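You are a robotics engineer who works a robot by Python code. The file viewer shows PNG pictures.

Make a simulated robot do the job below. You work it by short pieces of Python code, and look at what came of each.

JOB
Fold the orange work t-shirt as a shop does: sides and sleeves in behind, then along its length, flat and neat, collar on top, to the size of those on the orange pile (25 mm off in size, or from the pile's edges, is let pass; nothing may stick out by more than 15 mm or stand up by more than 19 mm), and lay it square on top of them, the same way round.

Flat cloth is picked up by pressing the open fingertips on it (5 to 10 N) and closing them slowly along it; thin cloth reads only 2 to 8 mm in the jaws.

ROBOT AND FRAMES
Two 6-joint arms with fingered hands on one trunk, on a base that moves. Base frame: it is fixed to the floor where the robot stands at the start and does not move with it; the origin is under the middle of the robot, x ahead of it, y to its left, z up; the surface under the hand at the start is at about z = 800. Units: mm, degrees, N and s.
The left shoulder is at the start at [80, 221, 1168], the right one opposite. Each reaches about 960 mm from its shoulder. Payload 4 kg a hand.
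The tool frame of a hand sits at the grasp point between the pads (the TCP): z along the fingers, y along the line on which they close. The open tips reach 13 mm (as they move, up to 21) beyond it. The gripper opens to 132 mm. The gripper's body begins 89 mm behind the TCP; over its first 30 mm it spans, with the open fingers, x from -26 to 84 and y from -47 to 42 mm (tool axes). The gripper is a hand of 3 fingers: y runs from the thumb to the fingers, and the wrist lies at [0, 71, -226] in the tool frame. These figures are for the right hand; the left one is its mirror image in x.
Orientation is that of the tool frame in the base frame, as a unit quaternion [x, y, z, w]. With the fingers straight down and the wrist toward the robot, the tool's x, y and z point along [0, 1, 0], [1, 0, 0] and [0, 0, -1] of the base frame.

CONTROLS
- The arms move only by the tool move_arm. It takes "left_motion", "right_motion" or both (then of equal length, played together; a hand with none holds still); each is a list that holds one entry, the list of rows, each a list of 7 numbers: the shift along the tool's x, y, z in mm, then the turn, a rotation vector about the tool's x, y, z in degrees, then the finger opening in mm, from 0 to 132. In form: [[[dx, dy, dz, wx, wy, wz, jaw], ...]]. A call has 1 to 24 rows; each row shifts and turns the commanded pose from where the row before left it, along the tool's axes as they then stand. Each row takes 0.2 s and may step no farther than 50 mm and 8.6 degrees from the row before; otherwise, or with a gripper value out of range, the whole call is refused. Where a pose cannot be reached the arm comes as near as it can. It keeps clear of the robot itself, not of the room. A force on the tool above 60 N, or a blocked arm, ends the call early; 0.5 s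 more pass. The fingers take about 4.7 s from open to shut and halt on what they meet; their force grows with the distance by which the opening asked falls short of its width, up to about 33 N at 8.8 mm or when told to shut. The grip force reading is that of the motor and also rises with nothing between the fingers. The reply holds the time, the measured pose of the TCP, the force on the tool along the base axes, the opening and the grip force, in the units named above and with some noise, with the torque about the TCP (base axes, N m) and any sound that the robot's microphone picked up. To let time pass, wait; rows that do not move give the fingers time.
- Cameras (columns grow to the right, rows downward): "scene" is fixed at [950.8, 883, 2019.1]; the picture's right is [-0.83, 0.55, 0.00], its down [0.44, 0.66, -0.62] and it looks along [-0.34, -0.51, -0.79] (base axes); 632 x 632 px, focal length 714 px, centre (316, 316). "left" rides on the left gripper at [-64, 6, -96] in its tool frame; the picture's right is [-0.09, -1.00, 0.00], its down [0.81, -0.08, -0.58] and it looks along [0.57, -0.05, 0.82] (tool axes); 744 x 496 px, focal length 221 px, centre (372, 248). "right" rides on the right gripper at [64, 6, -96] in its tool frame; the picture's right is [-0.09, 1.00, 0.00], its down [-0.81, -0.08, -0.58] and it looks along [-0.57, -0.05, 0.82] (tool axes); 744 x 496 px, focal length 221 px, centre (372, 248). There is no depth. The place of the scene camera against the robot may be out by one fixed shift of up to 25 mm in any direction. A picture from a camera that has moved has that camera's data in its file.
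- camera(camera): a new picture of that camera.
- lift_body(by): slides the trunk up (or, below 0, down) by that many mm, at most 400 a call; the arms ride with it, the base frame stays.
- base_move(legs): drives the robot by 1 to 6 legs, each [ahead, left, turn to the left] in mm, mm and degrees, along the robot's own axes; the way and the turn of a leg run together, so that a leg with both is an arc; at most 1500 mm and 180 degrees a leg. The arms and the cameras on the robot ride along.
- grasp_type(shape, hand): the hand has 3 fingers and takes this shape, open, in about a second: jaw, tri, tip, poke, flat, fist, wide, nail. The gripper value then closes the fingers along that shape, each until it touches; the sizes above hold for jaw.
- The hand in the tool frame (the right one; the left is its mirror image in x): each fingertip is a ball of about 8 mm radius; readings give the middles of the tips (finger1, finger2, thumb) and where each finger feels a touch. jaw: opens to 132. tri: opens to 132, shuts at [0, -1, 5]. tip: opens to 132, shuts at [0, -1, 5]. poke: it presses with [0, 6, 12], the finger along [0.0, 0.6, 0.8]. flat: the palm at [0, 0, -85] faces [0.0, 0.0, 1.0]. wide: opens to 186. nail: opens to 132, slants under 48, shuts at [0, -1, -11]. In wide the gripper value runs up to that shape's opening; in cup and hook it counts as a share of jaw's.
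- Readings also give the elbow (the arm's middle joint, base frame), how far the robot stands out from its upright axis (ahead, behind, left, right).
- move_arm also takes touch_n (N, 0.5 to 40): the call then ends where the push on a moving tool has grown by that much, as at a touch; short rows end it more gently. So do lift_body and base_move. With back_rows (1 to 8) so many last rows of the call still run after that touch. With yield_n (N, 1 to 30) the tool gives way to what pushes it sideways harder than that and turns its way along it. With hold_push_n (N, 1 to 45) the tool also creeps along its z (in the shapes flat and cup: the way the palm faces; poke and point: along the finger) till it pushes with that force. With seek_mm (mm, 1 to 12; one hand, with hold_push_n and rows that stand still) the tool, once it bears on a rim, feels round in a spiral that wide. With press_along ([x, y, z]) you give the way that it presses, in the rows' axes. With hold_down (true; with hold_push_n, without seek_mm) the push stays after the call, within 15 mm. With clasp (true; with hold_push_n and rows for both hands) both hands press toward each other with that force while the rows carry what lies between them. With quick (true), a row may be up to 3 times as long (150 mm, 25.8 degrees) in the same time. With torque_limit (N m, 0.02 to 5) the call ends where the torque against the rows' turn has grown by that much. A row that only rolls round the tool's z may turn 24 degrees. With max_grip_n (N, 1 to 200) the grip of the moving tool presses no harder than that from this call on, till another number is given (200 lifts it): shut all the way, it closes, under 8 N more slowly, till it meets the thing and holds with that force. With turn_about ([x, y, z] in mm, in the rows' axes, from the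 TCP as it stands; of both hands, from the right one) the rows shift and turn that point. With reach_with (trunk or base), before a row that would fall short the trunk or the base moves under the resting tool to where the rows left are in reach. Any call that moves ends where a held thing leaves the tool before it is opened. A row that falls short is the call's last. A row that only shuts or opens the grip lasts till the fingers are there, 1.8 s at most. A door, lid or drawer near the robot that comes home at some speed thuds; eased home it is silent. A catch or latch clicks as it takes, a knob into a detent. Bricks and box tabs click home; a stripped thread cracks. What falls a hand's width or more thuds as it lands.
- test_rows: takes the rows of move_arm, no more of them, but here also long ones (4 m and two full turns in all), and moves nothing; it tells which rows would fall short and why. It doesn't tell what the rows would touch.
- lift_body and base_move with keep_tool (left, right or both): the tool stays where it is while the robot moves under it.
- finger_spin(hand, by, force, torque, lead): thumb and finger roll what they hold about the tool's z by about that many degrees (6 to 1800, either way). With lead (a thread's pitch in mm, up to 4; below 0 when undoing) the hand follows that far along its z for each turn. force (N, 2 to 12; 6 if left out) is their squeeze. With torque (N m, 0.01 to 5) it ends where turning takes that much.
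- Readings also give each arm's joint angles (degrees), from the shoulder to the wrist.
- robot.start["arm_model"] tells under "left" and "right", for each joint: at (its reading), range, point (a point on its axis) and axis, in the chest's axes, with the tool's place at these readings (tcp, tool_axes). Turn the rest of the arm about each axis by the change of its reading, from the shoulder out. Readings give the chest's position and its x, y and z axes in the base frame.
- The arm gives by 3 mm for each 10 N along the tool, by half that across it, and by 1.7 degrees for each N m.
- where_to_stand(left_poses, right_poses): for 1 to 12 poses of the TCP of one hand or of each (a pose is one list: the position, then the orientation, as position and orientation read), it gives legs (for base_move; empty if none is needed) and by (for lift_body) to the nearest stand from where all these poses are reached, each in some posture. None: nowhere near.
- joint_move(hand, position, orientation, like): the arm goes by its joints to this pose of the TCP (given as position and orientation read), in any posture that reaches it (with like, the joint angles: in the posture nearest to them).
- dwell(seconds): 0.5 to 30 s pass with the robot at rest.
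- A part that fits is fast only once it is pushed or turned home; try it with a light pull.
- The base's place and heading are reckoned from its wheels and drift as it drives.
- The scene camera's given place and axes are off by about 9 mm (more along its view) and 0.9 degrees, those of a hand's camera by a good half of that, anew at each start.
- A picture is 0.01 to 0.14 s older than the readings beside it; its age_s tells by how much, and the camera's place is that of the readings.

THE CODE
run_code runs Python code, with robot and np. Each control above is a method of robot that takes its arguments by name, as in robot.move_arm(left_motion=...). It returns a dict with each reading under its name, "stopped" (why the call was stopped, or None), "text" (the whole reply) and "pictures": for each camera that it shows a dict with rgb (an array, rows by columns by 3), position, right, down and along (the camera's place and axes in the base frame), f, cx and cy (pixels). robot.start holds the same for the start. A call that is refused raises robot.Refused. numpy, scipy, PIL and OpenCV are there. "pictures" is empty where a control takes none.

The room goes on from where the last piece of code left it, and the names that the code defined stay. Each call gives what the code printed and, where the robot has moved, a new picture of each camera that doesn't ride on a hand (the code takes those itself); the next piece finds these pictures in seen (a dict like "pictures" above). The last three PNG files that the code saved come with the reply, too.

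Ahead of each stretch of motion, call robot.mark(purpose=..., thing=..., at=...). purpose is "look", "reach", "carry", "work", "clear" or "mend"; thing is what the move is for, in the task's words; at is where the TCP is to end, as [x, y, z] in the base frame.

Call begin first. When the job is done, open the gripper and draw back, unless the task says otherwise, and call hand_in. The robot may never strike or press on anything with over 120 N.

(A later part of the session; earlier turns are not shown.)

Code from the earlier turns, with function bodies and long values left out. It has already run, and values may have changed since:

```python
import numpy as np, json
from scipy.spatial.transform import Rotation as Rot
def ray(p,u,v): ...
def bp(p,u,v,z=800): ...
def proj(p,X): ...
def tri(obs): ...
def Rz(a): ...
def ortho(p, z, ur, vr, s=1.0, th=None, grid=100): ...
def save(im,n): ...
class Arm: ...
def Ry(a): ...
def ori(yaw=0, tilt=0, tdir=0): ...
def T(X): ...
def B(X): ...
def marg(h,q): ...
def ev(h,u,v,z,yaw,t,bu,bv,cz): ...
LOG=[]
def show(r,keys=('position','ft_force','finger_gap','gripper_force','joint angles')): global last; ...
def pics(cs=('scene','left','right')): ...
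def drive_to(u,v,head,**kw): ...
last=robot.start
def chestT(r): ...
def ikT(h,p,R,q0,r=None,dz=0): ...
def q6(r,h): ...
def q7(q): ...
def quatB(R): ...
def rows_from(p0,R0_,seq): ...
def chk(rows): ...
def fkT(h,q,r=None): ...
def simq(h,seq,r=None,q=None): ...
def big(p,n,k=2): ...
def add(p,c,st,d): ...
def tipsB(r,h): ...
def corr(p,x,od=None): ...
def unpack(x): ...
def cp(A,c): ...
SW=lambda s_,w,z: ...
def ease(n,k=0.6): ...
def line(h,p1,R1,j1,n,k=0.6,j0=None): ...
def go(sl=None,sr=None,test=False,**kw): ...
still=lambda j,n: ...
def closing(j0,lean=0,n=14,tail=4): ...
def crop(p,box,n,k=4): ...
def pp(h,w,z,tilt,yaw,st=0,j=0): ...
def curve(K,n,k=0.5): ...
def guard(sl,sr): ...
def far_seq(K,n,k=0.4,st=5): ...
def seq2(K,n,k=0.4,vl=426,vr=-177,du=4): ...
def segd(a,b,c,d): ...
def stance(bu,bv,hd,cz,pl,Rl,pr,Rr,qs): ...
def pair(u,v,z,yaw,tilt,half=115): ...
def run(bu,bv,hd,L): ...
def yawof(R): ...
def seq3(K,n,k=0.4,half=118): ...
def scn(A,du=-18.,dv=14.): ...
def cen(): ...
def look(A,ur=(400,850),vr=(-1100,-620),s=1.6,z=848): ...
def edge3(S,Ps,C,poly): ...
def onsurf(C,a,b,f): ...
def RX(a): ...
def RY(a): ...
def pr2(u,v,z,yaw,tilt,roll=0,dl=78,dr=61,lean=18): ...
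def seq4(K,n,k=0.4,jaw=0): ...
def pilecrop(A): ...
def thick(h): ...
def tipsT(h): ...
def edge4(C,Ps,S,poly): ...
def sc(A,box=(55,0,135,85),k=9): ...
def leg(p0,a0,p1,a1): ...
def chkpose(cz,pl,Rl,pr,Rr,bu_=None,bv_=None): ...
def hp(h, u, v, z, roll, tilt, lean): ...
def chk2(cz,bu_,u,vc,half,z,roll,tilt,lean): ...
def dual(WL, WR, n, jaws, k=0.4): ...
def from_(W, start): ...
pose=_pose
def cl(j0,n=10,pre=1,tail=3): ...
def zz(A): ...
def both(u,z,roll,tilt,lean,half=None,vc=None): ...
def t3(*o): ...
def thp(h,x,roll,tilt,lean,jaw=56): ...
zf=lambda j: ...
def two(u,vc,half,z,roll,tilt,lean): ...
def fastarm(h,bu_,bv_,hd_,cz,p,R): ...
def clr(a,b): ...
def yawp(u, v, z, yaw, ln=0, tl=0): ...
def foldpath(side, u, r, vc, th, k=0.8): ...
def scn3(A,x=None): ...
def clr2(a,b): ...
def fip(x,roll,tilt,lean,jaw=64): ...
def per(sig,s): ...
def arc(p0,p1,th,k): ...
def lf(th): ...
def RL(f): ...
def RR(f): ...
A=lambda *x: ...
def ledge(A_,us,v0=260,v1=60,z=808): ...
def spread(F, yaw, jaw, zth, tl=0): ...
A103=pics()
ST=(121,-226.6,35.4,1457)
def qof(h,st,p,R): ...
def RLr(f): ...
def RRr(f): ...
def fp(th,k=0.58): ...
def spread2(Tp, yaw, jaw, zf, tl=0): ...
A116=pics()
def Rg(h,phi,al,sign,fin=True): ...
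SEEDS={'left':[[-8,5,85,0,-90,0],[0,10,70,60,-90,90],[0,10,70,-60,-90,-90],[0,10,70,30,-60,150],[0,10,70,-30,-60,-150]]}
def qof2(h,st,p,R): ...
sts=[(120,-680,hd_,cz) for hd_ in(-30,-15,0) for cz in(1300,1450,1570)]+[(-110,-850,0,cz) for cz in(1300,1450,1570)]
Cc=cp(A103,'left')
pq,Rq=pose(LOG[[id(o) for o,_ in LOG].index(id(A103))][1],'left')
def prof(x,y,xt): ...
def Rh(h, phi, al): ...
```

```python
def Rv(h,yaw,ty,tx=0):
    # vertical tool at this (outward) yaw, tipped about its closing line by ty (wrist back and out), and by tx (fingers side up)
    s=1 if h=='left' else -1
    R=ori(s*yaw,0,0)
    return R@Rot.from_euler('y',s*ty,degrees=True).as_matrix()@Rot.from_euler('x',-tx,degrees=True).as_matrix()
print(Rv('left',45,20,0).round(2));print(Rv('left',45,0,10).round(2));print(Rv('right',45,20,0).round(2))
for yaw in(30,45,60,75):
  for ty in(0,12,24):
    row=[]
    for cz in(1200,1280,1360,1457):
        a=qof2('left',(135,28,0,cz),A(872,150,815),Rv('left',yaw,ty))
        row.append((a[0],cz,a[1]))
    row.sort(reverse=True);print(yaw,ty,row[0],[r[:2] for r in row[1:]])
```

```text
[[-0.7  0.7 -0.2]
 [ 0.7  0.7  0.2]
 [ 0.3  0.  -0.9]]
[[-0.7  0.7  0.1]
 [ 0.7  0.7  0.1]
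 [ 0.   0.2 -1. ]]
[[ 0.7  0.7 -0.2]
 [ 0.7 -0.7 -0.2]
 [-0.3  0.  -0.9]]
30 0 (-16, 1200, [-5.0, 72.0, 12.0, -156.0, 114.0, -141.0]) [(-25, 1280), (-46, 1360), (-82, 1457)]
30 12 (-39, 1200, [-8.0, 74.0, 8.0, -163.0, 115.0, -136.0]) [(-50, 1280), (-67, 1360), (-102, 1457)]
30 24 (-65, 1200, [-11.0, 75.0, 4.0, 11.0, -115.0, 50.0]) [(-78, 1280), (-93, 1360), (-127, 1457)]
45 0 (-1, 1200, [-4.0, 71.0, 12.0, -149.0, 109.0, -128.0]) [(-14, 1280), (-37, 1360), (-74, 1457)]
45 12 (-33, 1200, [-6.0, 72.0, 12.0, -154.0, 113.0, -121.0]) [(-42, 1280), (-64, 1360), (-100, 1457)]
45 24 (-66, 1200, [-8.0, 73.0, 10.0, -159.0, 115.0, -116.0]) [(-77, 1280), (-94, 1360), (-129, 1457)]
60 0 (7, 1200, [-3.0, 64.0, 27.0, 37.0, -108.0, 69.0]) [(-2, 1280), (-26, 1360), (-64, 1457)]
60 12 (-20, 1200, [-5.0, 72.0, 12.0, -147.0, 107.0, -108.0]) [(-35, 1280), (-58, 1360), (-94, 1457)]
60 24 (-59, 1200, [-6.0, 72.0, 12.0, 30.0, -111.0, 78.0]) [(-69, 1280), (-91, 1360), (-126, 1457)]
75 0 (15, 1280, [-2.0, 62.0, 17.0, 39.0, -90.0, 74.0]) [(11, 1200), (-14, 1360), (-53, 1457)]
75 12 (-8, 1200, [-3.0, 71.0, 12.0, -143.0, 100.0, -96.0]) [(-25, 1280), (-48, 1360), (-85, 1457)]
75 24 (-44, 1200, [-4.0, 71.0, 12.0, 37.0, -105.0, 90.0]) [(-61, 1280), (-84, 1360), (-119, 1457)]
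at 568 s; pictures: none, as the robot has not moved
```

```python
def Rv(h,yaw,ty,tx=0):
    s=1 if h=='left' else -1
    R=ori(s*yaw,0,0)
    return R@Rot.from_euler('y',-s*ty,degrees=True).as_matrix()@Rot.from_euler('x',-tx,degrees=True).as_matrix()
print(Rv('left',45,20,0).round(2))
for yaw in(30,45,60,75):
  for ty,tx in((12,0),(24,0),(12,10),(24,10)):
    row=[]
    for cz in(1200,1280,1360,1457):
        a=qof2('left',(135,28,0,cz),A(872,150,815),Rv('left',yaw,ty,tx))
        row.append((a[0],cz,a[1]))
    row.sort(reverse=True);print(yaw,ty,tx,row[0],[r[:2] for r in row[1:]])
print('pile')
sts=[(130,-690,hd_,cz) for hd_ in(-20,-10,0,10) for cz in(1300,1400,1500)]+[(-100,-850,0,cz) for cz in(1200,1300,1400)]
for phi in(30,45,60):
    for al in(75,85,95):
        row=[]
        for st in sts:
            a=qof2('left',st,A(650,-745,878),Rg('left',phi,al,-1));b=qof2('right',st,A(650,-955,878),Rg('right',phi,al,-1))
            row.append((min(a[0],b[0]),st,a,b))
        row.sort(reverse=True);print(phi,al,row[0],[r[:2] for r in row[1:3]])
```

```text
[[-0.7  0.7  0.2]
 [ 0.7  0.7 -0.2]
 [-0.3  0.  -0.9]]
30 12 0 (-2, 1200, [-2.0, 67.0, 19.0, -148.0, 115.0, -146.0]) [(-5, 1280), (-29, 1360), (-67, 1457)]
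30 24 0 (8, 1280, [1.0, 63.0, 12.0, 37.0, -103.0, 19.0]) [(-12, 1200), (-18, 1360), (-59, 1457)]
30 12 10 (7, 1280, [-3.0, 53.0, 37.0, 27.0, -108.0, 35.0]) [(-1, 1360), (-18, 1200), (-41, 1457)]
30 24 10 (17, 1360, [-0.0, 54.0, 19.0, 34.0, -90.0, 18.0]) [(7, 1280), (-12, 1200), (-31, 1457)]
45 12 0 (14, 1280, [-1.0, 62.0, 17.0, -144.0, 101.0, -138.0]) [(-2, 1200), (-14, 1360), (-53, 1457)]
45 24 0 (10, 1280, [2.0, 48.0, 42.0, -136.0, 105.0, -139.0]) [(3, 1360), (1, 1200), (-39, 1457)]
45 12 10 (10, 1360, [-4.0, 58.0, 12.0, 30.0, -84.0, 39.0]) [(10, 1280), (0, 1200), (-31, 1457)]
45 24 10 (25, 1360, [-1.0, 42.0, 41.0, 37.0, -90.0, 37.0]) [(13, 1280), (4, 1200), (-14, 1457)]
60 12 0 (15, 1280, [-1.0, 50.0, 40.0, 41.0, -100.0, 61.0]) [(5, 1200), (2, 1360), (-39, 1457)]
60 24 0 (28, 1360, [1.0, 43.0, 37.0, 46.0, -87.0, 45.0]) [(17, 1280), (9, 1200), (-19, 1457)]
60 12 10 (30, 1360, [-4.0, 48.0, 33.0, 32.0, -85.0, 57.0]) [(16, 1280), (6, 1200), (-22, 1457)]
60 24 10 (31, 1360, [-2.0, 36.0, 51.0, 38.0, -84.0, 53.0]) [(21, 1280), (11, 1200), (0, 1457)]
75 12 0 (28, 1360, [-2.0, 48.0, 30.0, 42.0, -81.0, 64.0]) [(21, 1280), (12, 1200), (-24, 1457)]
75 24 0 (36, 1360, [-1.0, 36.0, 51.0, 45.0, -79.0, 61.0]) [(26, 1280), (17, 1200), (-1, 1457)]
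75 12 10 (35, 1360, [-5.0, 44.0, 40.0, 32.0, -80.0, 72.0]) [(23, 1280), (13, 1200), (-14, 1457)]
75 24 10 (40, 1360, [-4.0, 33.0, 57.0, 35.0, -75.0, 68.0]) [(29, 1280), (19, 1200), (18, 1457)]
pile
30 75 (-7, (130, -690, -10, 1500), (4, [-11.0, 32.0, 43.0, -137.0, 111.0, -127.0]), (-7, [-1.0, 49.0, 12.0, 18.0, -112.0, 20.0])) [(-11, (130, -690, 0, 1500)), (-32, (130, -690, 10, 1500))]
30 85 (2, (130, -690, -20, 1500), (2, [-3.0, 18.0, 69.0, -142.0, 113.0, -120.0]), (4, [-13.0, 50.0, 12.0, 16.0, -104.0, 21.0])) [(-10, (130, -690, -10, 1500)), (-35, (130, -690, 0, 1500))]
30 95 (4, (130, -690, -20, 1500), (6, [-7.0, 13.0, 77.0, -150.0, 109.0, -118.0]), (4, [-14.0, 34.0, 45.0, 15.0, -111.0, 26.0])) [(-6, (-100, -850, 0, 1200)), (-8, (130, -690, -10, 1500))]
45 75 (6, (130, -690, -10, 1500), (11, [-9.0, 25.0, 54.0, 49.0, -104.0, 66.0]), (6, [2.0, 48.0, 12.0, 28.0, -108.0, 30.0])) [(-18, (130, -690, -20, 1500)), (-18, (130, -690, -20, 1400))]
45 85 (10, (130, -690, -20, 1500), (10, [-1.0, 14.0, 74.0, -138.0, 105.0, -108.0]), (11, [-11.0, 46.0, 21.0, 25.0, -104.0, 34.0])) [(-3, (130, -690, -10, 1500)), (-19, (-100, -850, 0, 1200))]
45 95 (7, (130, -690, -20, 1500), (13, [-6.0, 11.0, 79.0, -146.0, 102.0, -105.0]), (7, [-13.0, 32.0, 48.0, 22.0, -108.0, 40.0])) [(3, (-100, -850, 0, 1200)), (2, (130, -690, -10, 1500))]
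60 75 (3, (130, -690, -10, 1500), (19, [-8.0, 19.0, 64.0, -126.0, 96.0, -103.0]), (3, [5.0, 36.0, 36.0, 39.0, -112.0, 47.0])) [(-2, (130, -690, -20, 1500)), (-14, (130, -690, 0, 1500))]
60 85 (11, (130, -690, -20, 1500), (19, [-1.0, 10.0, 79.0, 45.0, -96.0, 83.0]), (11, [-9.0, 38.0, 36.0, 33.0, -104.0, 49.0])) [(4, (130, -690, -10, 1500)), (4, (-100, -850, 0, 1200))]
60 95 (12, (130, -690, -20, 1500), (21, [-6.0, 9.0, 82.0, 35.0, -94.0, 87.0]), (12, [-12.0, 30.0, 52.0, 28.0, -103.0, 54.0])) [(7, (130, -690, -10, 1500)), (4, (-100, -850, 0, 1300))]
at 568 s; pictures: none, as the robot has not moved
```

```python
def RF(h,phi,psi,al): return Rot.from_euler('y',psi-180,degrees=True).as_matrix()@Rg(h,phi,al,-1,True)
print(RF('left',50,0,0).round(2),Rg('left',50,0,-1,False).round(2))
SEEDS['left']=[[-8,5,85,0,-90,0],[0,30,50,40,-95,50],[0,10,70,60,-60,-30]];SEEDS['right']=[[-a[0],a[1],a[2],-a[3],a[4],-a[5]] for a in SEEDS['left']]
for phi in(45,60,75):
  for psi,al in((90,0),(90,30),(120,30),(120,55),(135,45),(135,65),(150,60),(150,80),(165,80),(180,90)):
    row=[]
    for cz in(1150,1200,1250,1300,1350):
        a=qof2('left',(-100,-850,0,cz),A(648,-745,878),RF('left',phi,psi,al));row.append((a[0],cz,a[1]))
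    row.sort(reverse=True);R=RF('left',phi,psi,al)
    print(phi,psi,al,row[0],[r[:2] for r in row[1:3]],'z',R[:,2].round(2),'y',R[:,1].round(2))
```

```text
[[ 0.8  0.   0.6]
 [ 0.6  0.  -0.8]
 [-0.   1.  -0. ]] [[ 0.8  0.   0.6]
 [ 0.6  0.  -0.8]
 [-0.   1.   0. ]]
45 90 0 (-44, 1250, [3.0, 73.0, 2.0, 36.0, -115.0, -14.0]) [(-45, 1200), (-53, 1300)] z [-0.  -0.7 -0.7] y [ 1.  0. -0.]
45 90 30 (15, 1350, [4.0, 43.0, 43.0, 44.0, -100.0, -6.0]) [(8, 1300), (2, 1250)] z [ 0.5 -0.6 -0.6] y [0.9 0.3 0.3]
45 120 30 (-6, 1200, [4.0, 76.0, 3.0, 47.0, -115.0, 12.0]) [(-14, 1250), (-20, 1150)] z [ 0.1 -0.6 -0.8] y [ 0.9  0.3 -0.1]
45 120 55 (15, 1350, [2.0, 40.0, 53.0, 44.0, -100.0, 21.0]) [(9, 1300), (4, 1250)] z [ 0.5 -0.4 -0.8] y [0.8 0.6 0.2]
45 135 45 (0, 1250, [3.0, 69.0, 12.0, 48.0, -112.0, 24.0]) [(-4, 1200), (-8, 1300)] z [ 0.1 -0.5 -0.8] y [ 0.8  0.5 -0.1]
45 135 65 (14, 1350, [-0.0, 43.0, 50.0, 41.0, -101.0, 32.0]) [(8, 1300), (3, 1250)] z [ 0.4 -0.3 -0.8] y [0.8 0.6 0.1]
45 150 60 (3, 1250, [1.0, 66.0, 21.0, 46.0, -112.0, 39.0]) [(1, 1300), (-9, 1200)] z [ 0.1 -0.3 -0.9] y [ 0.8  0.6 -0.1]
45 150 80 (15, 1350, [-3.0, 44.0, 50.0, 34.0, -100.0, 44.0]) [(8, 1300), (3, 1250)] z [ 0.4 -0.1 -0.9] y [0.7 0.7 0.2]
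45 165 80 (12, 1300, [-3.0, 66.0, 16.0, 35.0, -103.0, 45.0]) [(2, 1250), (-2, 1350)] z [ 0.1 -0.1 -1. ] y [0.7 0.7 0. ]
45 180 90 (-4, 1150, [-5.0, 82.0, 10.0, 33.0, -115.0, 58.0]) [(-5, 1200), (-8, 1250)] z [-0. -0. -1.] y [ 0.7  0.7 -0. ]
60 90 0 (-59, 1250, [6.0, 69.0, 2.0, 46.0, -115.0, -22.0]) [(-59, 1200), (-69, 1300)] z [-0.  -0.9 -0.5] y [ 1.  0. -0.]
60 90 30 (15, 1350, [8.0, 52.0, 17.0, 56.0, -95.0, -22.0]) [(11, 1300), (6, 1250)] z [ 0.5 -0.8 -0.4] y [0.9 0.4 0.2]
60 120 30 (-1, 1200, [7.0, 73.0, 2.0, 60.0, -113.0, 10.0]) [(-7, 1250), (-13, 1150)] z [ 0.2 -0.8 -0.6] y [ 0.9  0.4 -0.2]
60 120 55 (20, 1350, [5.0, 36.0, 53.0, 57.0, -95.0, 23.0]) [(16, 1300), (12, 1250)] z [ 0.6 -0.5 -0.7] y [0.7 0.7 0.1]
60 135 45 (8, 1300, [6.0, 62.0, 12.0, 59.0, -104.0, 23.0]) [(3, 1250), (-4, 1200)] z [ 0.2 -0.6 -0.8] y [ 0.8  0.6 -0.2]
60 135 65 (20, 1350, [2.0, 38.0, 55.0, 52.0, -95.0, 39.0]) [(15, 1300), (11, 1250)] z [ 0.5 -0.4 -0.8] y [0.6 0.8 0. ]
60 150 60 (10, 1300, [3.0, 55.0, 32.0, 56.0, -105.0, 46.0]) [(5, 1250), (4, 1350)] z [ 0.2 -0.4 -0.9] y [ 0.6  0.8 -0.2]
60 150 80 (21, 1350, [-2.0, 40.0, 56.0, 42.0, -94.0, 54.0]) [(15, 1300), (10, 1250)] z [ 0.4 -0.1 -0.9] y [0.5 0.8 0.1]
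60 165 80 (21, 1350, [-2.0, 57.0, 24.0, 42.0, -94.0, 54.0]) [(12, 1300), (6, 1250)] z [ 0.2 -0.1 -1. ] y [ 0.5  0.8 -0. ]
60 180 90 (8, 1250, [-4.0, 72.0, 12.0, 36.0, -102.0, 66.0]) [(4, 1200), (-1, 1300)] z [-0. -0. -1.] y [ 0.5  0.9 -0. ]
75 90 0 (-78, 1200, [7.0, 69.0, 2.0, 58.0, -115.0, -26.0]) [(-80, 1250), (-85, 1150)] z [-0.  -1.  -0.3] y [ 1.  0. -0.]
75 90 30 (7, 1250, [10.0, 45.0, 38.0, 72.0, -108.0, -9.0]) [(6, 1300), (5, 1200)] z [ 0.5 -0.8 -0.2] y [0.9 0.5 0.1]
75 120 30 (0, 1200, [9.0, 54.0, 33.0, 80.0, -115.0, 25.0]) [(-1, 1250), (-6, 1150)] z [ 0.3 -0.8 -0.4] y [ 0.8  0.5 -0.3]
75 120 55 (26, 1350, [7.0, 33.0, 52.0, 70.0, -89.0, 22.0]) [(23, 1300), (20, 1250)] z [ 0.6 -0.6 -0.5] y [ 0.6  0.8 -0.1]
75 135 45 (13, 1300, [8.0, 48.0, 34.0, 74.0, -102.0, 34.0]) [(10, 1250), (8, 1200)] z [ 0.4 -0.7 -0.6] y [ 0.6  0.7 -0.4]
75 135 65 (28, 1350, [4.0, 33.0, 59.0, 62.0, -87.0, 44.0]) [(24, 1300), (21, 1250)] z [ 0.6 -0.4 -0.7] y [ 0.5  0.9 -0.1]
75 150 60 (21, 1350, [5.0, 46.0, 36.0, 65.0, -94.0, 48.0]) [(17, 1300), (14, 1250)] z [ 0.3 -0.5 -0.8] y [ 0.4  0.8 -0.3]
75 150 80 (29, 1350, [-1.0, 35.0, 63.0, 48.0, -86.0, 64.0]) [(24, 1300), (19, 1250)] z [ 0.5 -0.2 -0.9] y [ 0.3  0.9 -0. ]
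75 165 80 (24, 1350, [-1.0, 47.0, 43.0, 48.0, -91.0, 70.0]) [(18, 1300), (13, 1250)] z [ 0.2 -0.2 -1. ] y [ 0.3  0.9 -0.1]
75 180 90 (19, 1300, [-4.0, 64.0, 21.0, 39.0, -93.0, 78.0]) [(13, 1250), (8, 1200)] z [-0. -0. -1.] y [ 0.3  1.  -0. ]
at 568 s; pictures: none, as the robot has not moved
```

```python
for yaw,tl in((92,0),(98,4),(105,4)):
    print(yaw,tl,[qof('left',ST,*yawp(u,22,820,yaw,0,tl)) for u in(338,290,248)])
for roll,tilt,lean in((86,12,0),(86,18,0),(86,18,5)):
    print(roll,tilt,lean,[qof('right',ST,*hp('right',u,30,818,roll,tilt,lean)) for u in(790,700)])
a=fastarm('left',*ST,*yawp(248,22,820,98,0,4));b=fastarm('right',*ST,*hp('right',700,30,818,86,12,0));print(clr2(a[1],b[1]))
save(ortho(scn3(A116),803,(120,420),(-250,300),2.5,grid=20),'o.png')
save(ortho(cp(A116,'left'),803,(120,420),(-250,300),2.5,grid=20),'o2.png')
```

```text
92 0 [(14, [-17.0, -13.0, 103.0, 39.0, -101.0, 77.0]), (13, [-13.0, -20.0, 108.0, 38.0, -102.0, 73.0]), (12, [-9.0, -26.0, 112.0, 37.0, -103.0, 69.0])]
98 4 [(21, [-15.0, -16.0, 105.0, 41.0, -94.0, 78.0]), (19, [-11.0, -23.0, 110.0, 40.0, -96.0, 73.0]), (18, [-6.0, -29.0, 114.0, 39.0, -97.0, 68.0])]
105 4 [(25, [-15.0, -18.0, 106.0, 41.0, -90.0, 83.0]), (24, [-10.0, -24.0, 111.0, 41.0, -91.0, 78.0]), (22, [-5.0, -30.0, 114.0, 40.0, -93.0, 72.0])]
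86 12 0 [(47, [-1.0, 29.0, 49.0, 34.0, -51.0, 104.0]), (56, [-8.0, 15.0, 70.0, 28.0, -54.0, 116.0])]
86 18 0 [(52, [-3.0, 25.0, 54.0, 31.0, -47.0, 104.0]), (56, [-10.0, 12.0, 73.0, 24.0, -49.0, 116.0])]
86 18 5 [(54, [-1.0, 23.0, 56.0, 39.0, -47.0, 97.0]), (63, [-8.0, 11.0, 74.0, 31.0, -47.0, 109.0])]
(np.float64(387.9390774316834), 2, 1)
at 568 s; pictures: o.png, o2.png
```

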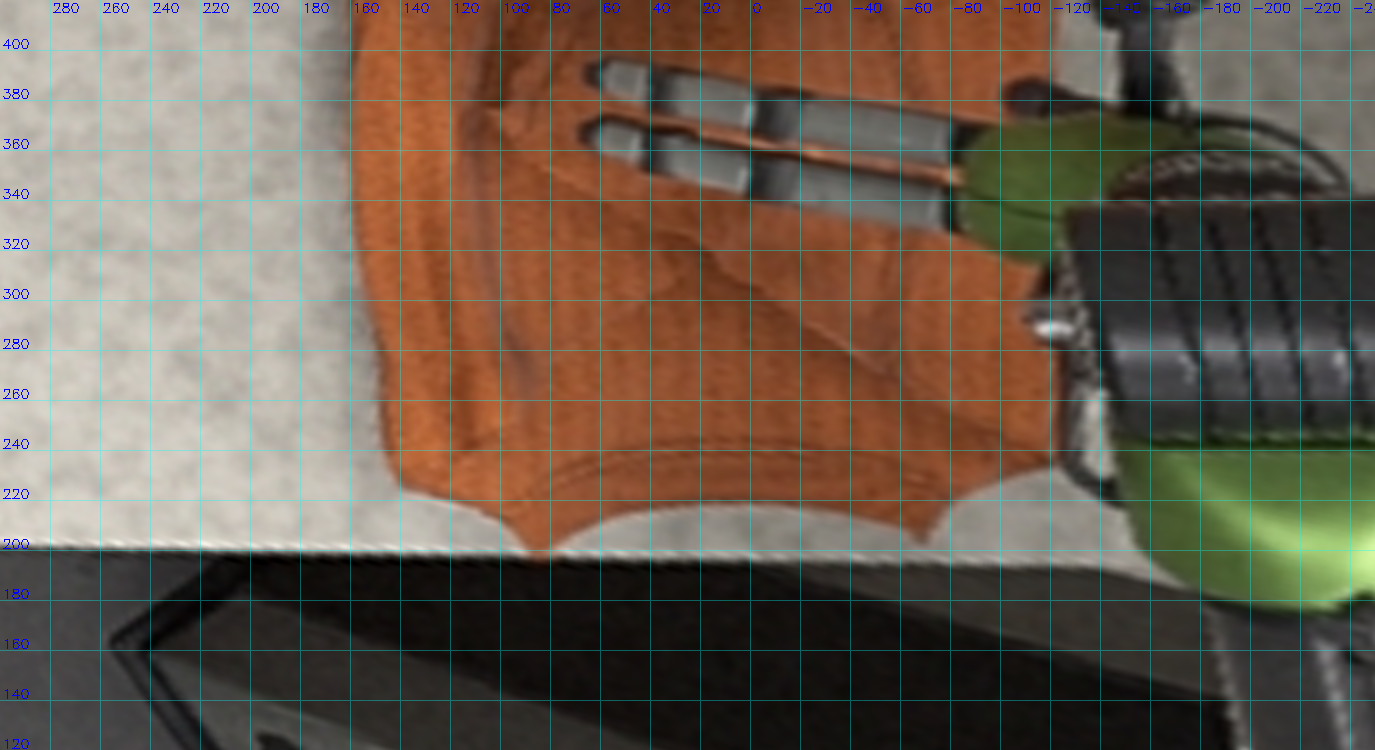

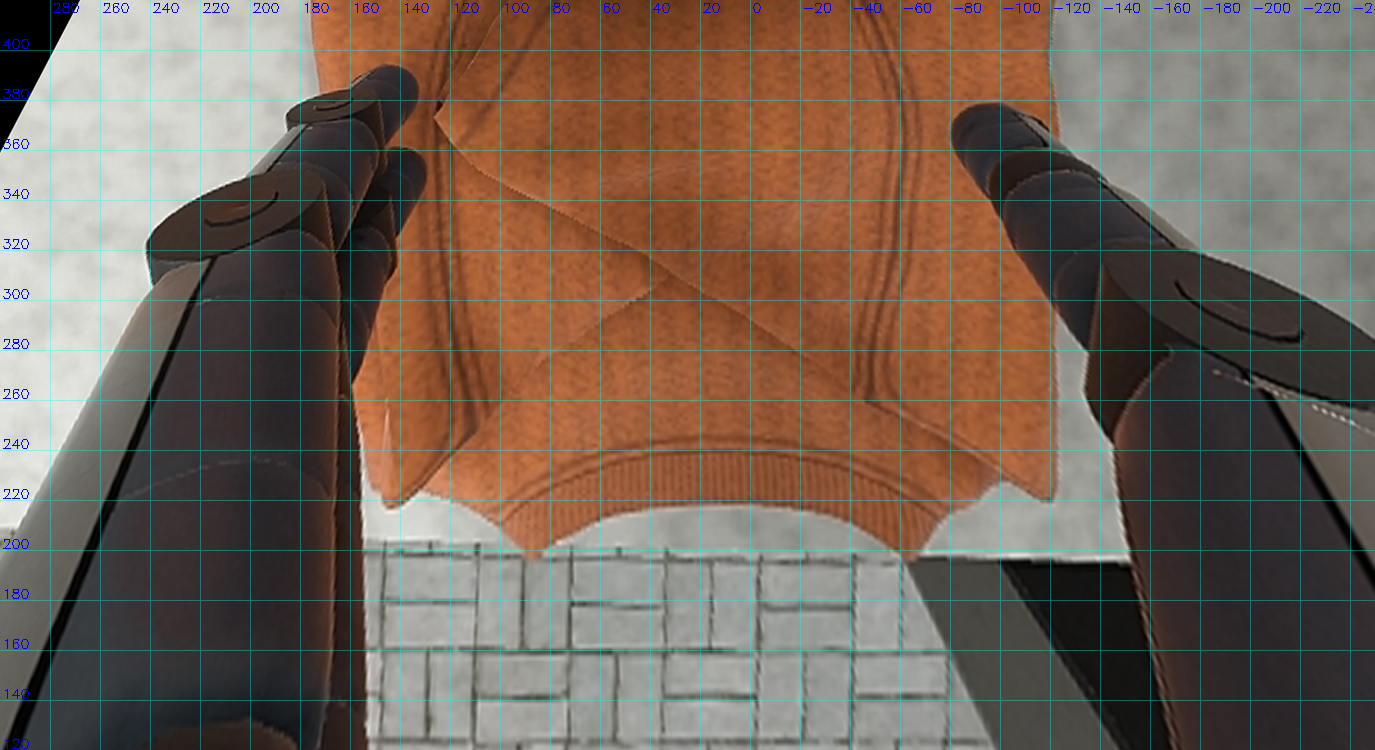

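```python
pl,Rl=yawp(338,20,825,95,0,2);pr,Rr=hp('right',810,30,823,87,10,0)
sl,sr=dual([(pl+A(6,2,20),Rl),(pl,Rl)],[(pr+A(3,-3,22),Rr),(pr,Rr)],9,{'left':130,'right':30},0.6)
robot.mark(purpose='reach',thing='t-shirt folded to a strip',at=[float(x) for x in B(pl)])
def slide(d,n,pre,jl,jr,push):
    a={}
    for h,j in(('left',jl),('right',jr)):
        R=pose(last,h)[1];t=np.diff(np.r_[0,ease(n,0.5)])
        a[h+'_motion']=[[[0,0,0,0,0,0,j]]*pre+[[*map(float,R.T@(np.array(d)*f)),0,0,0,j] for f in t]]
    r=robot.move_arm(**a,hold_push_n=push);show(r)
if guard(sl,sr):
    go(sl,sr)
    robot.mark(purpose='work',thing='t-shirt folded to a strip',at=[float(x) for x in B([248,21,819])])
    slide((-45,0.8,0),8,4,130,30,6)
A117=pics();big(A117['left'],'l.png');big(A117['right'],'r.png')
save(ortho(scn3(A117),808,(80,980),(-380,300),1.2,grid=50),'o.png')
```

```text
t 570.5 stopped None base [22.6, -255.7, 12.4] chest [24.7, -250.8, 1456.9]
  left T [338.   20.2 824.7] F [-0.7  1.   0.2] gap 130.6 gf 0.0 q [-17.5, -15.1, 0.0, 105.7, 39.9, -97.2, 79.2]
  right T [810.3  30.4 822.9] F [ 0.4  0.4 -0.3] gap 30.1 gf 0.1 q [1.1, 32.5, 0.0, 44.5, 36.3, -52.2, 102.3]
t 573.6 stopped None base [22.6, -255.7, 12.4] chest [22.6, -251.2, 1457.0]
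  left T [294.1  21.  816.4] F [1.  0.1 6.5] gap 130.4 gf 0.1 q [-14.2, -21.2, 0.0, 108.9, 39.1, -96.9, 74.6]
  right T [770.2  32.1 818. ] F [ 2.9  0.9 10. ] gap 30.1 gf 0.1 q [-1.6, 25.6, 0.0, 54.8, 33.5, -53.4, 107.6]
at 574 s; pictures: scene, l.png, r.png, o.png
```

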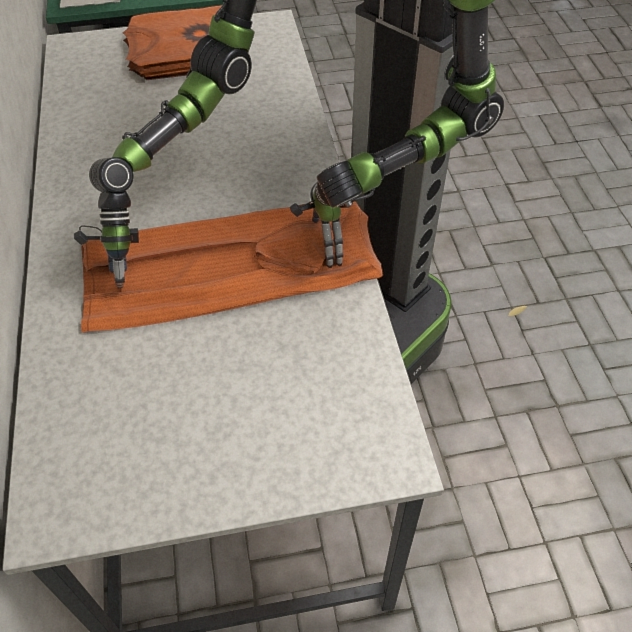

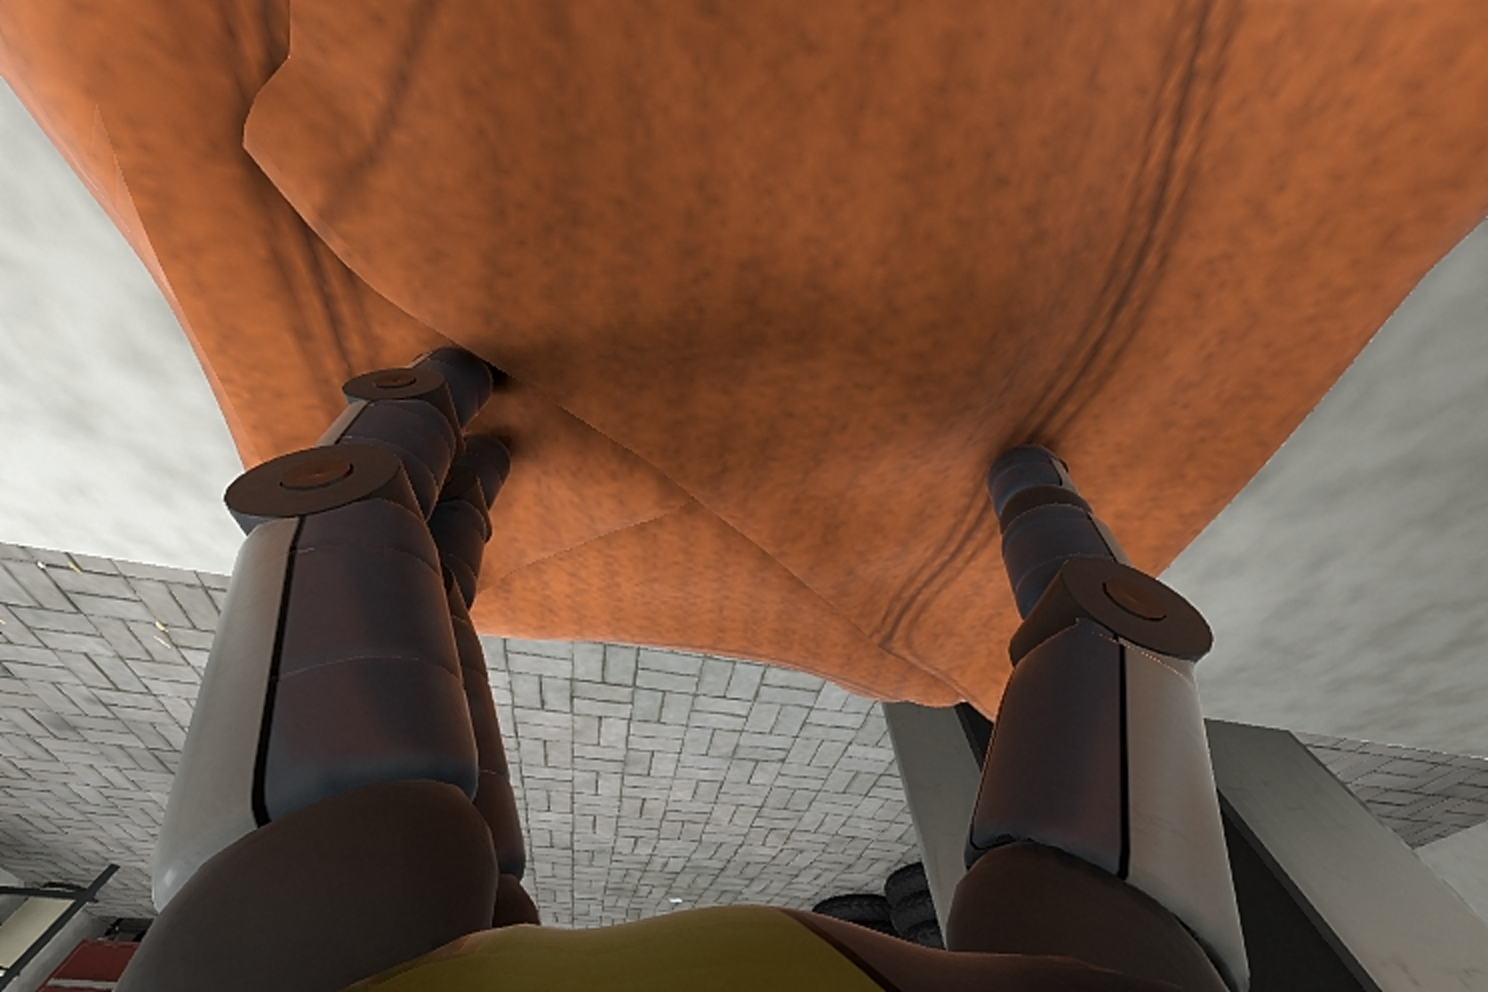

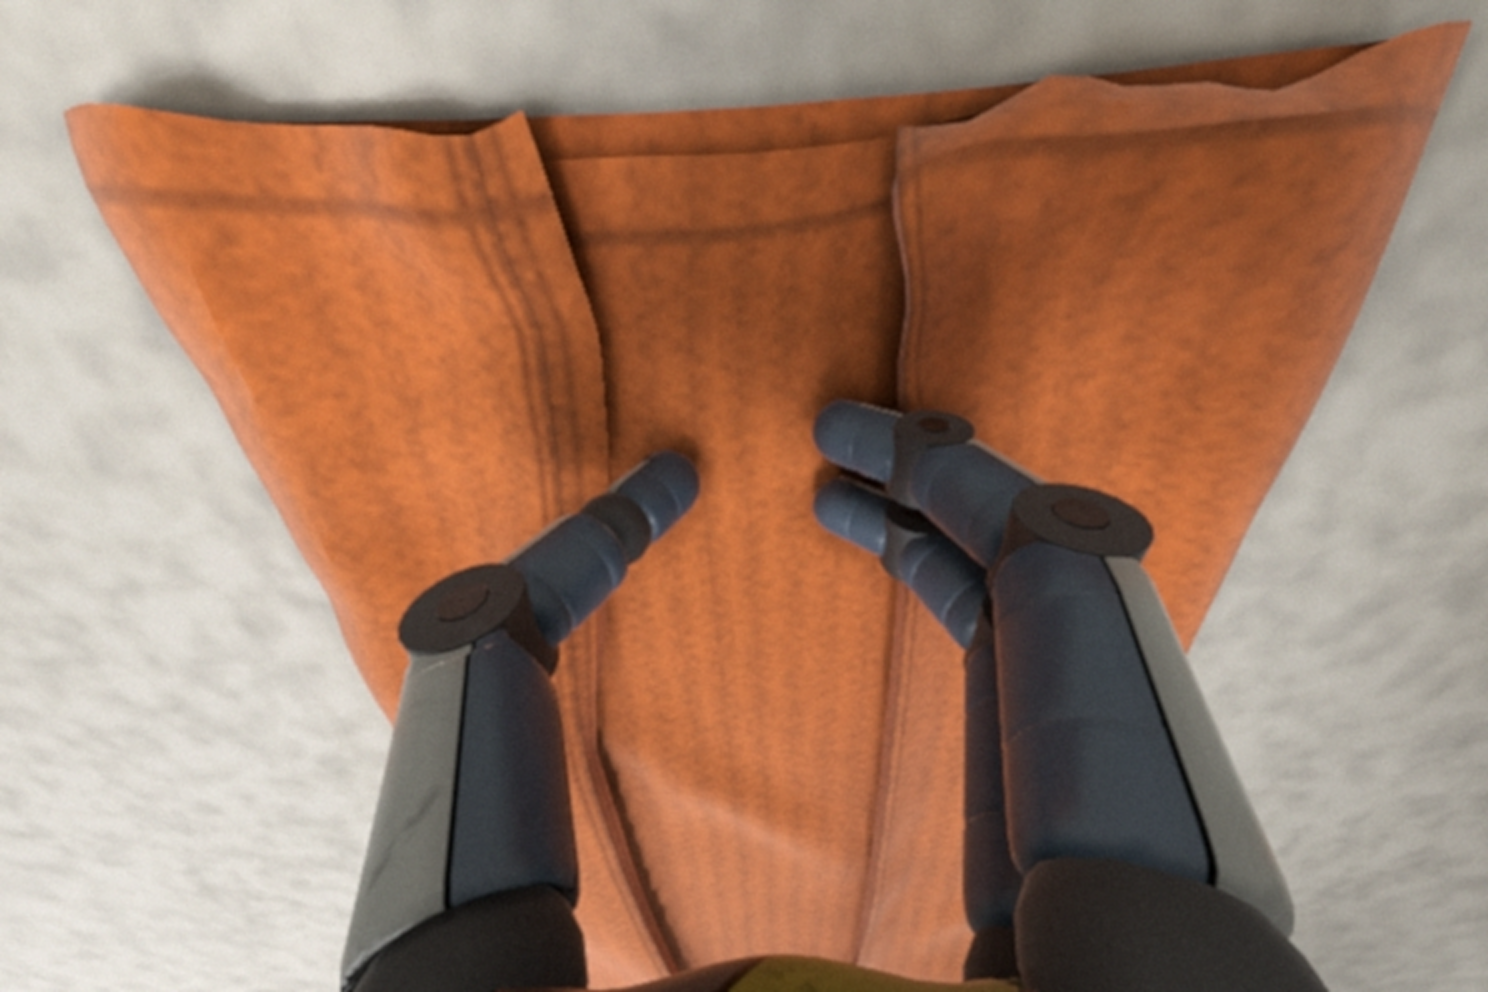

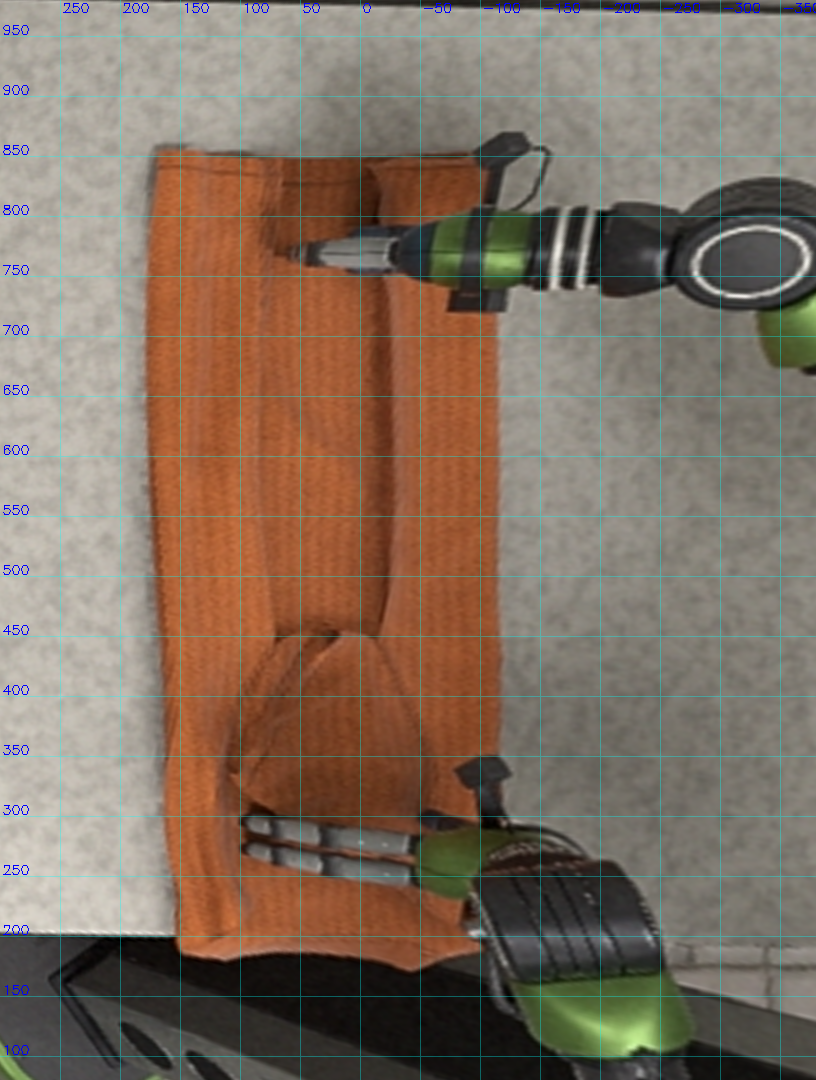

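```python
crop(A117['scene'],(310,185,410,300),'s.png',9)
crop(A117['left'],(220,270,520,380),'l.png',5)
save(ortho(cp(A117,'left'),808,(120,340),(-150,200),4,grid=20),'o.png')
```

```text
at 574 s; pictures: s.png, l.png, o.png
```

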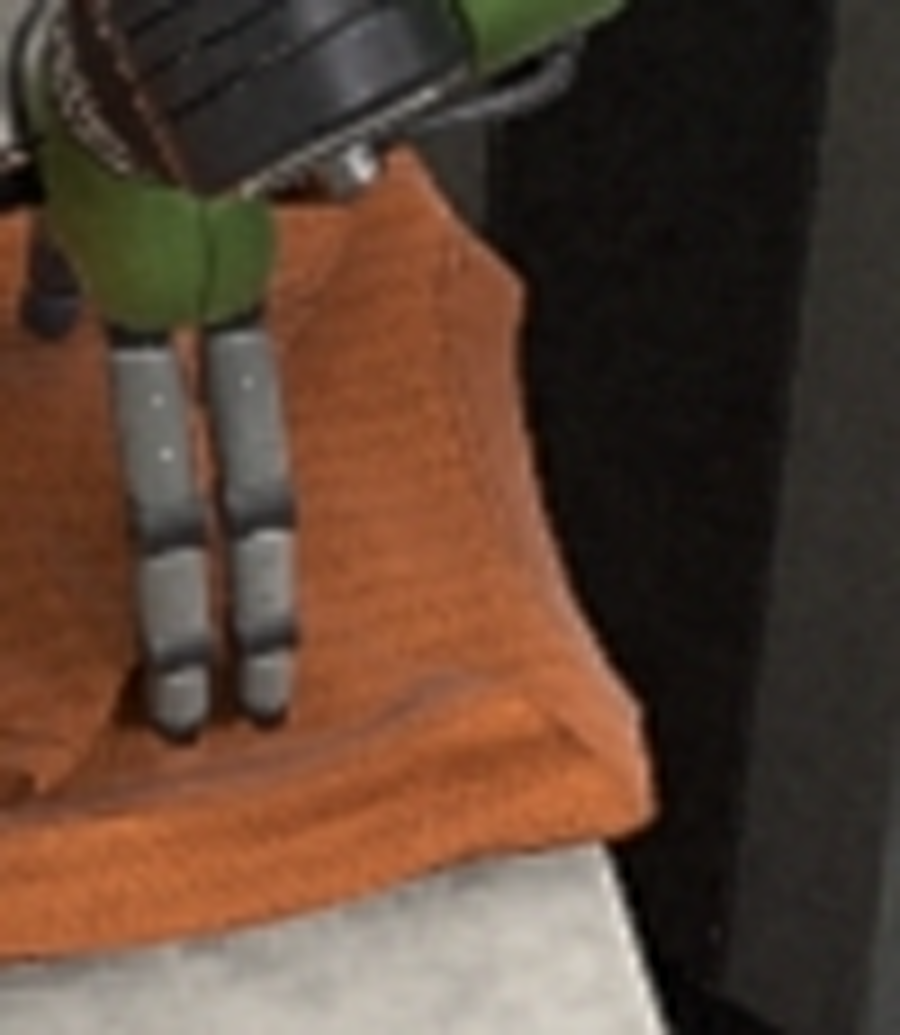

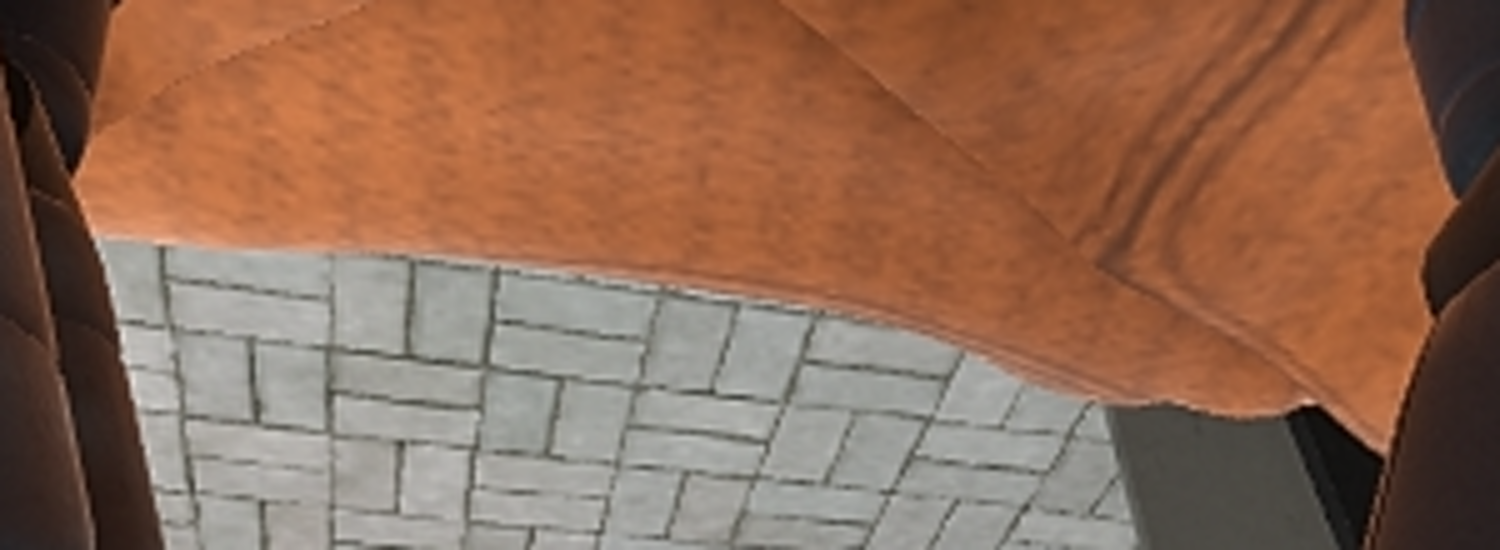

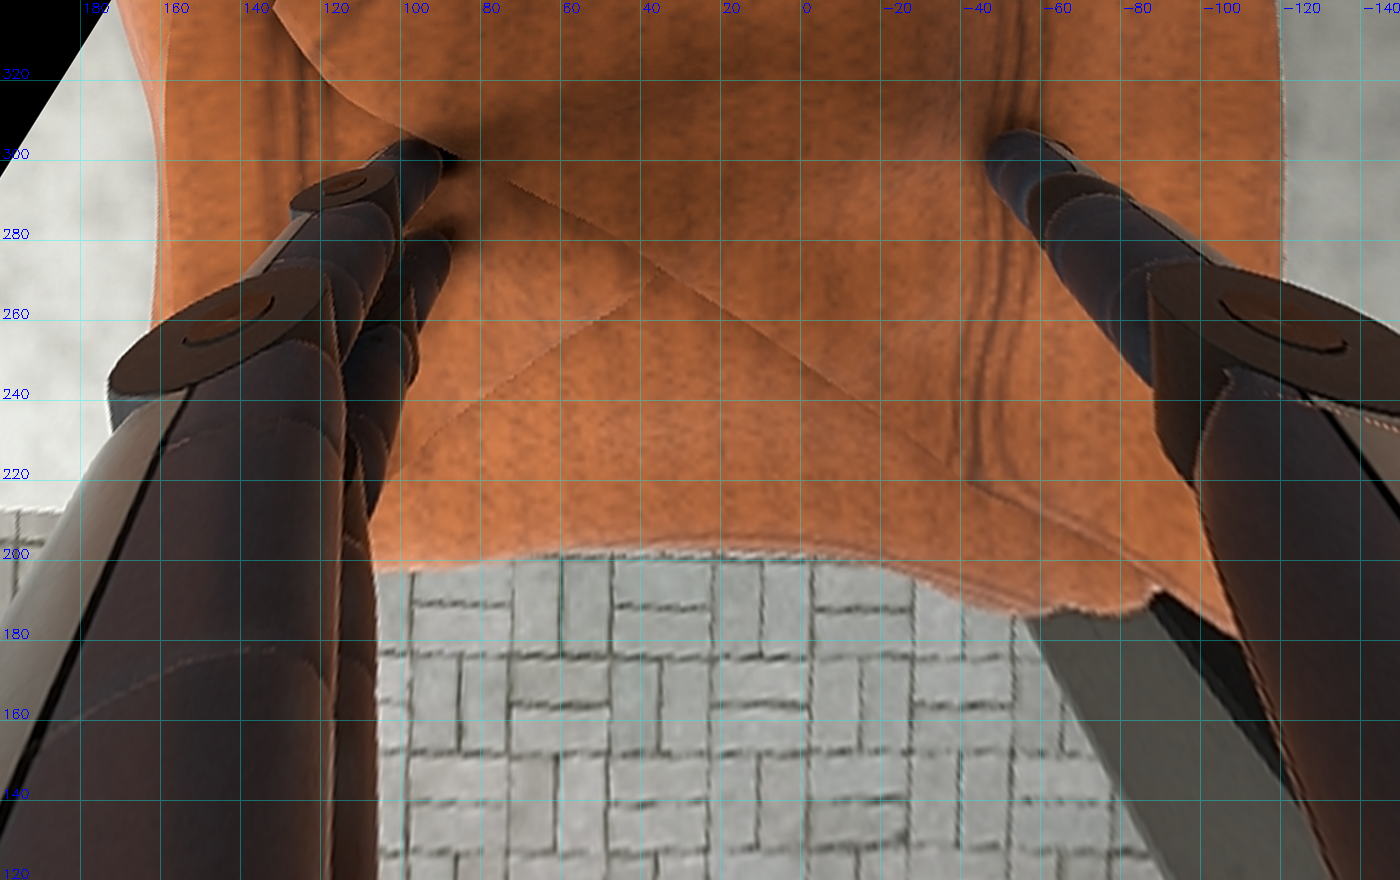

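```python
slide((-28,0.5,0),7,0,130,30,6)
A118=pics()
crop(A118['scene'],(310,185,420,300),'s.png',9);big(A118['left'],'l.png')
save(ortho(scn3(A118),808,(80,980),(-380,300),1.2,grid=50),'o.png')
```

```text
t 575.8 stopped None base [22.6, -255.7, 12.4] chest [22.5, -251.3, 1457.0]
  left T [266.5  21.4 816.1] F [1.4 0.9 6.2] gap 130.1 gf 0.1 q [-11.4, -25.0, 0.0, 111.4, 38.5, -97.7, 71.4]
  right T [741.1  31.8 818.3] F [ 3.  -0.2  7.9] gap 30.6 gf 0.1 q [-3.5, 21.0, 0.0, 62.0, 31.5, -54.7, 111.4]
at 576 s; pictures: scene, s.png, l.png, o.png
```

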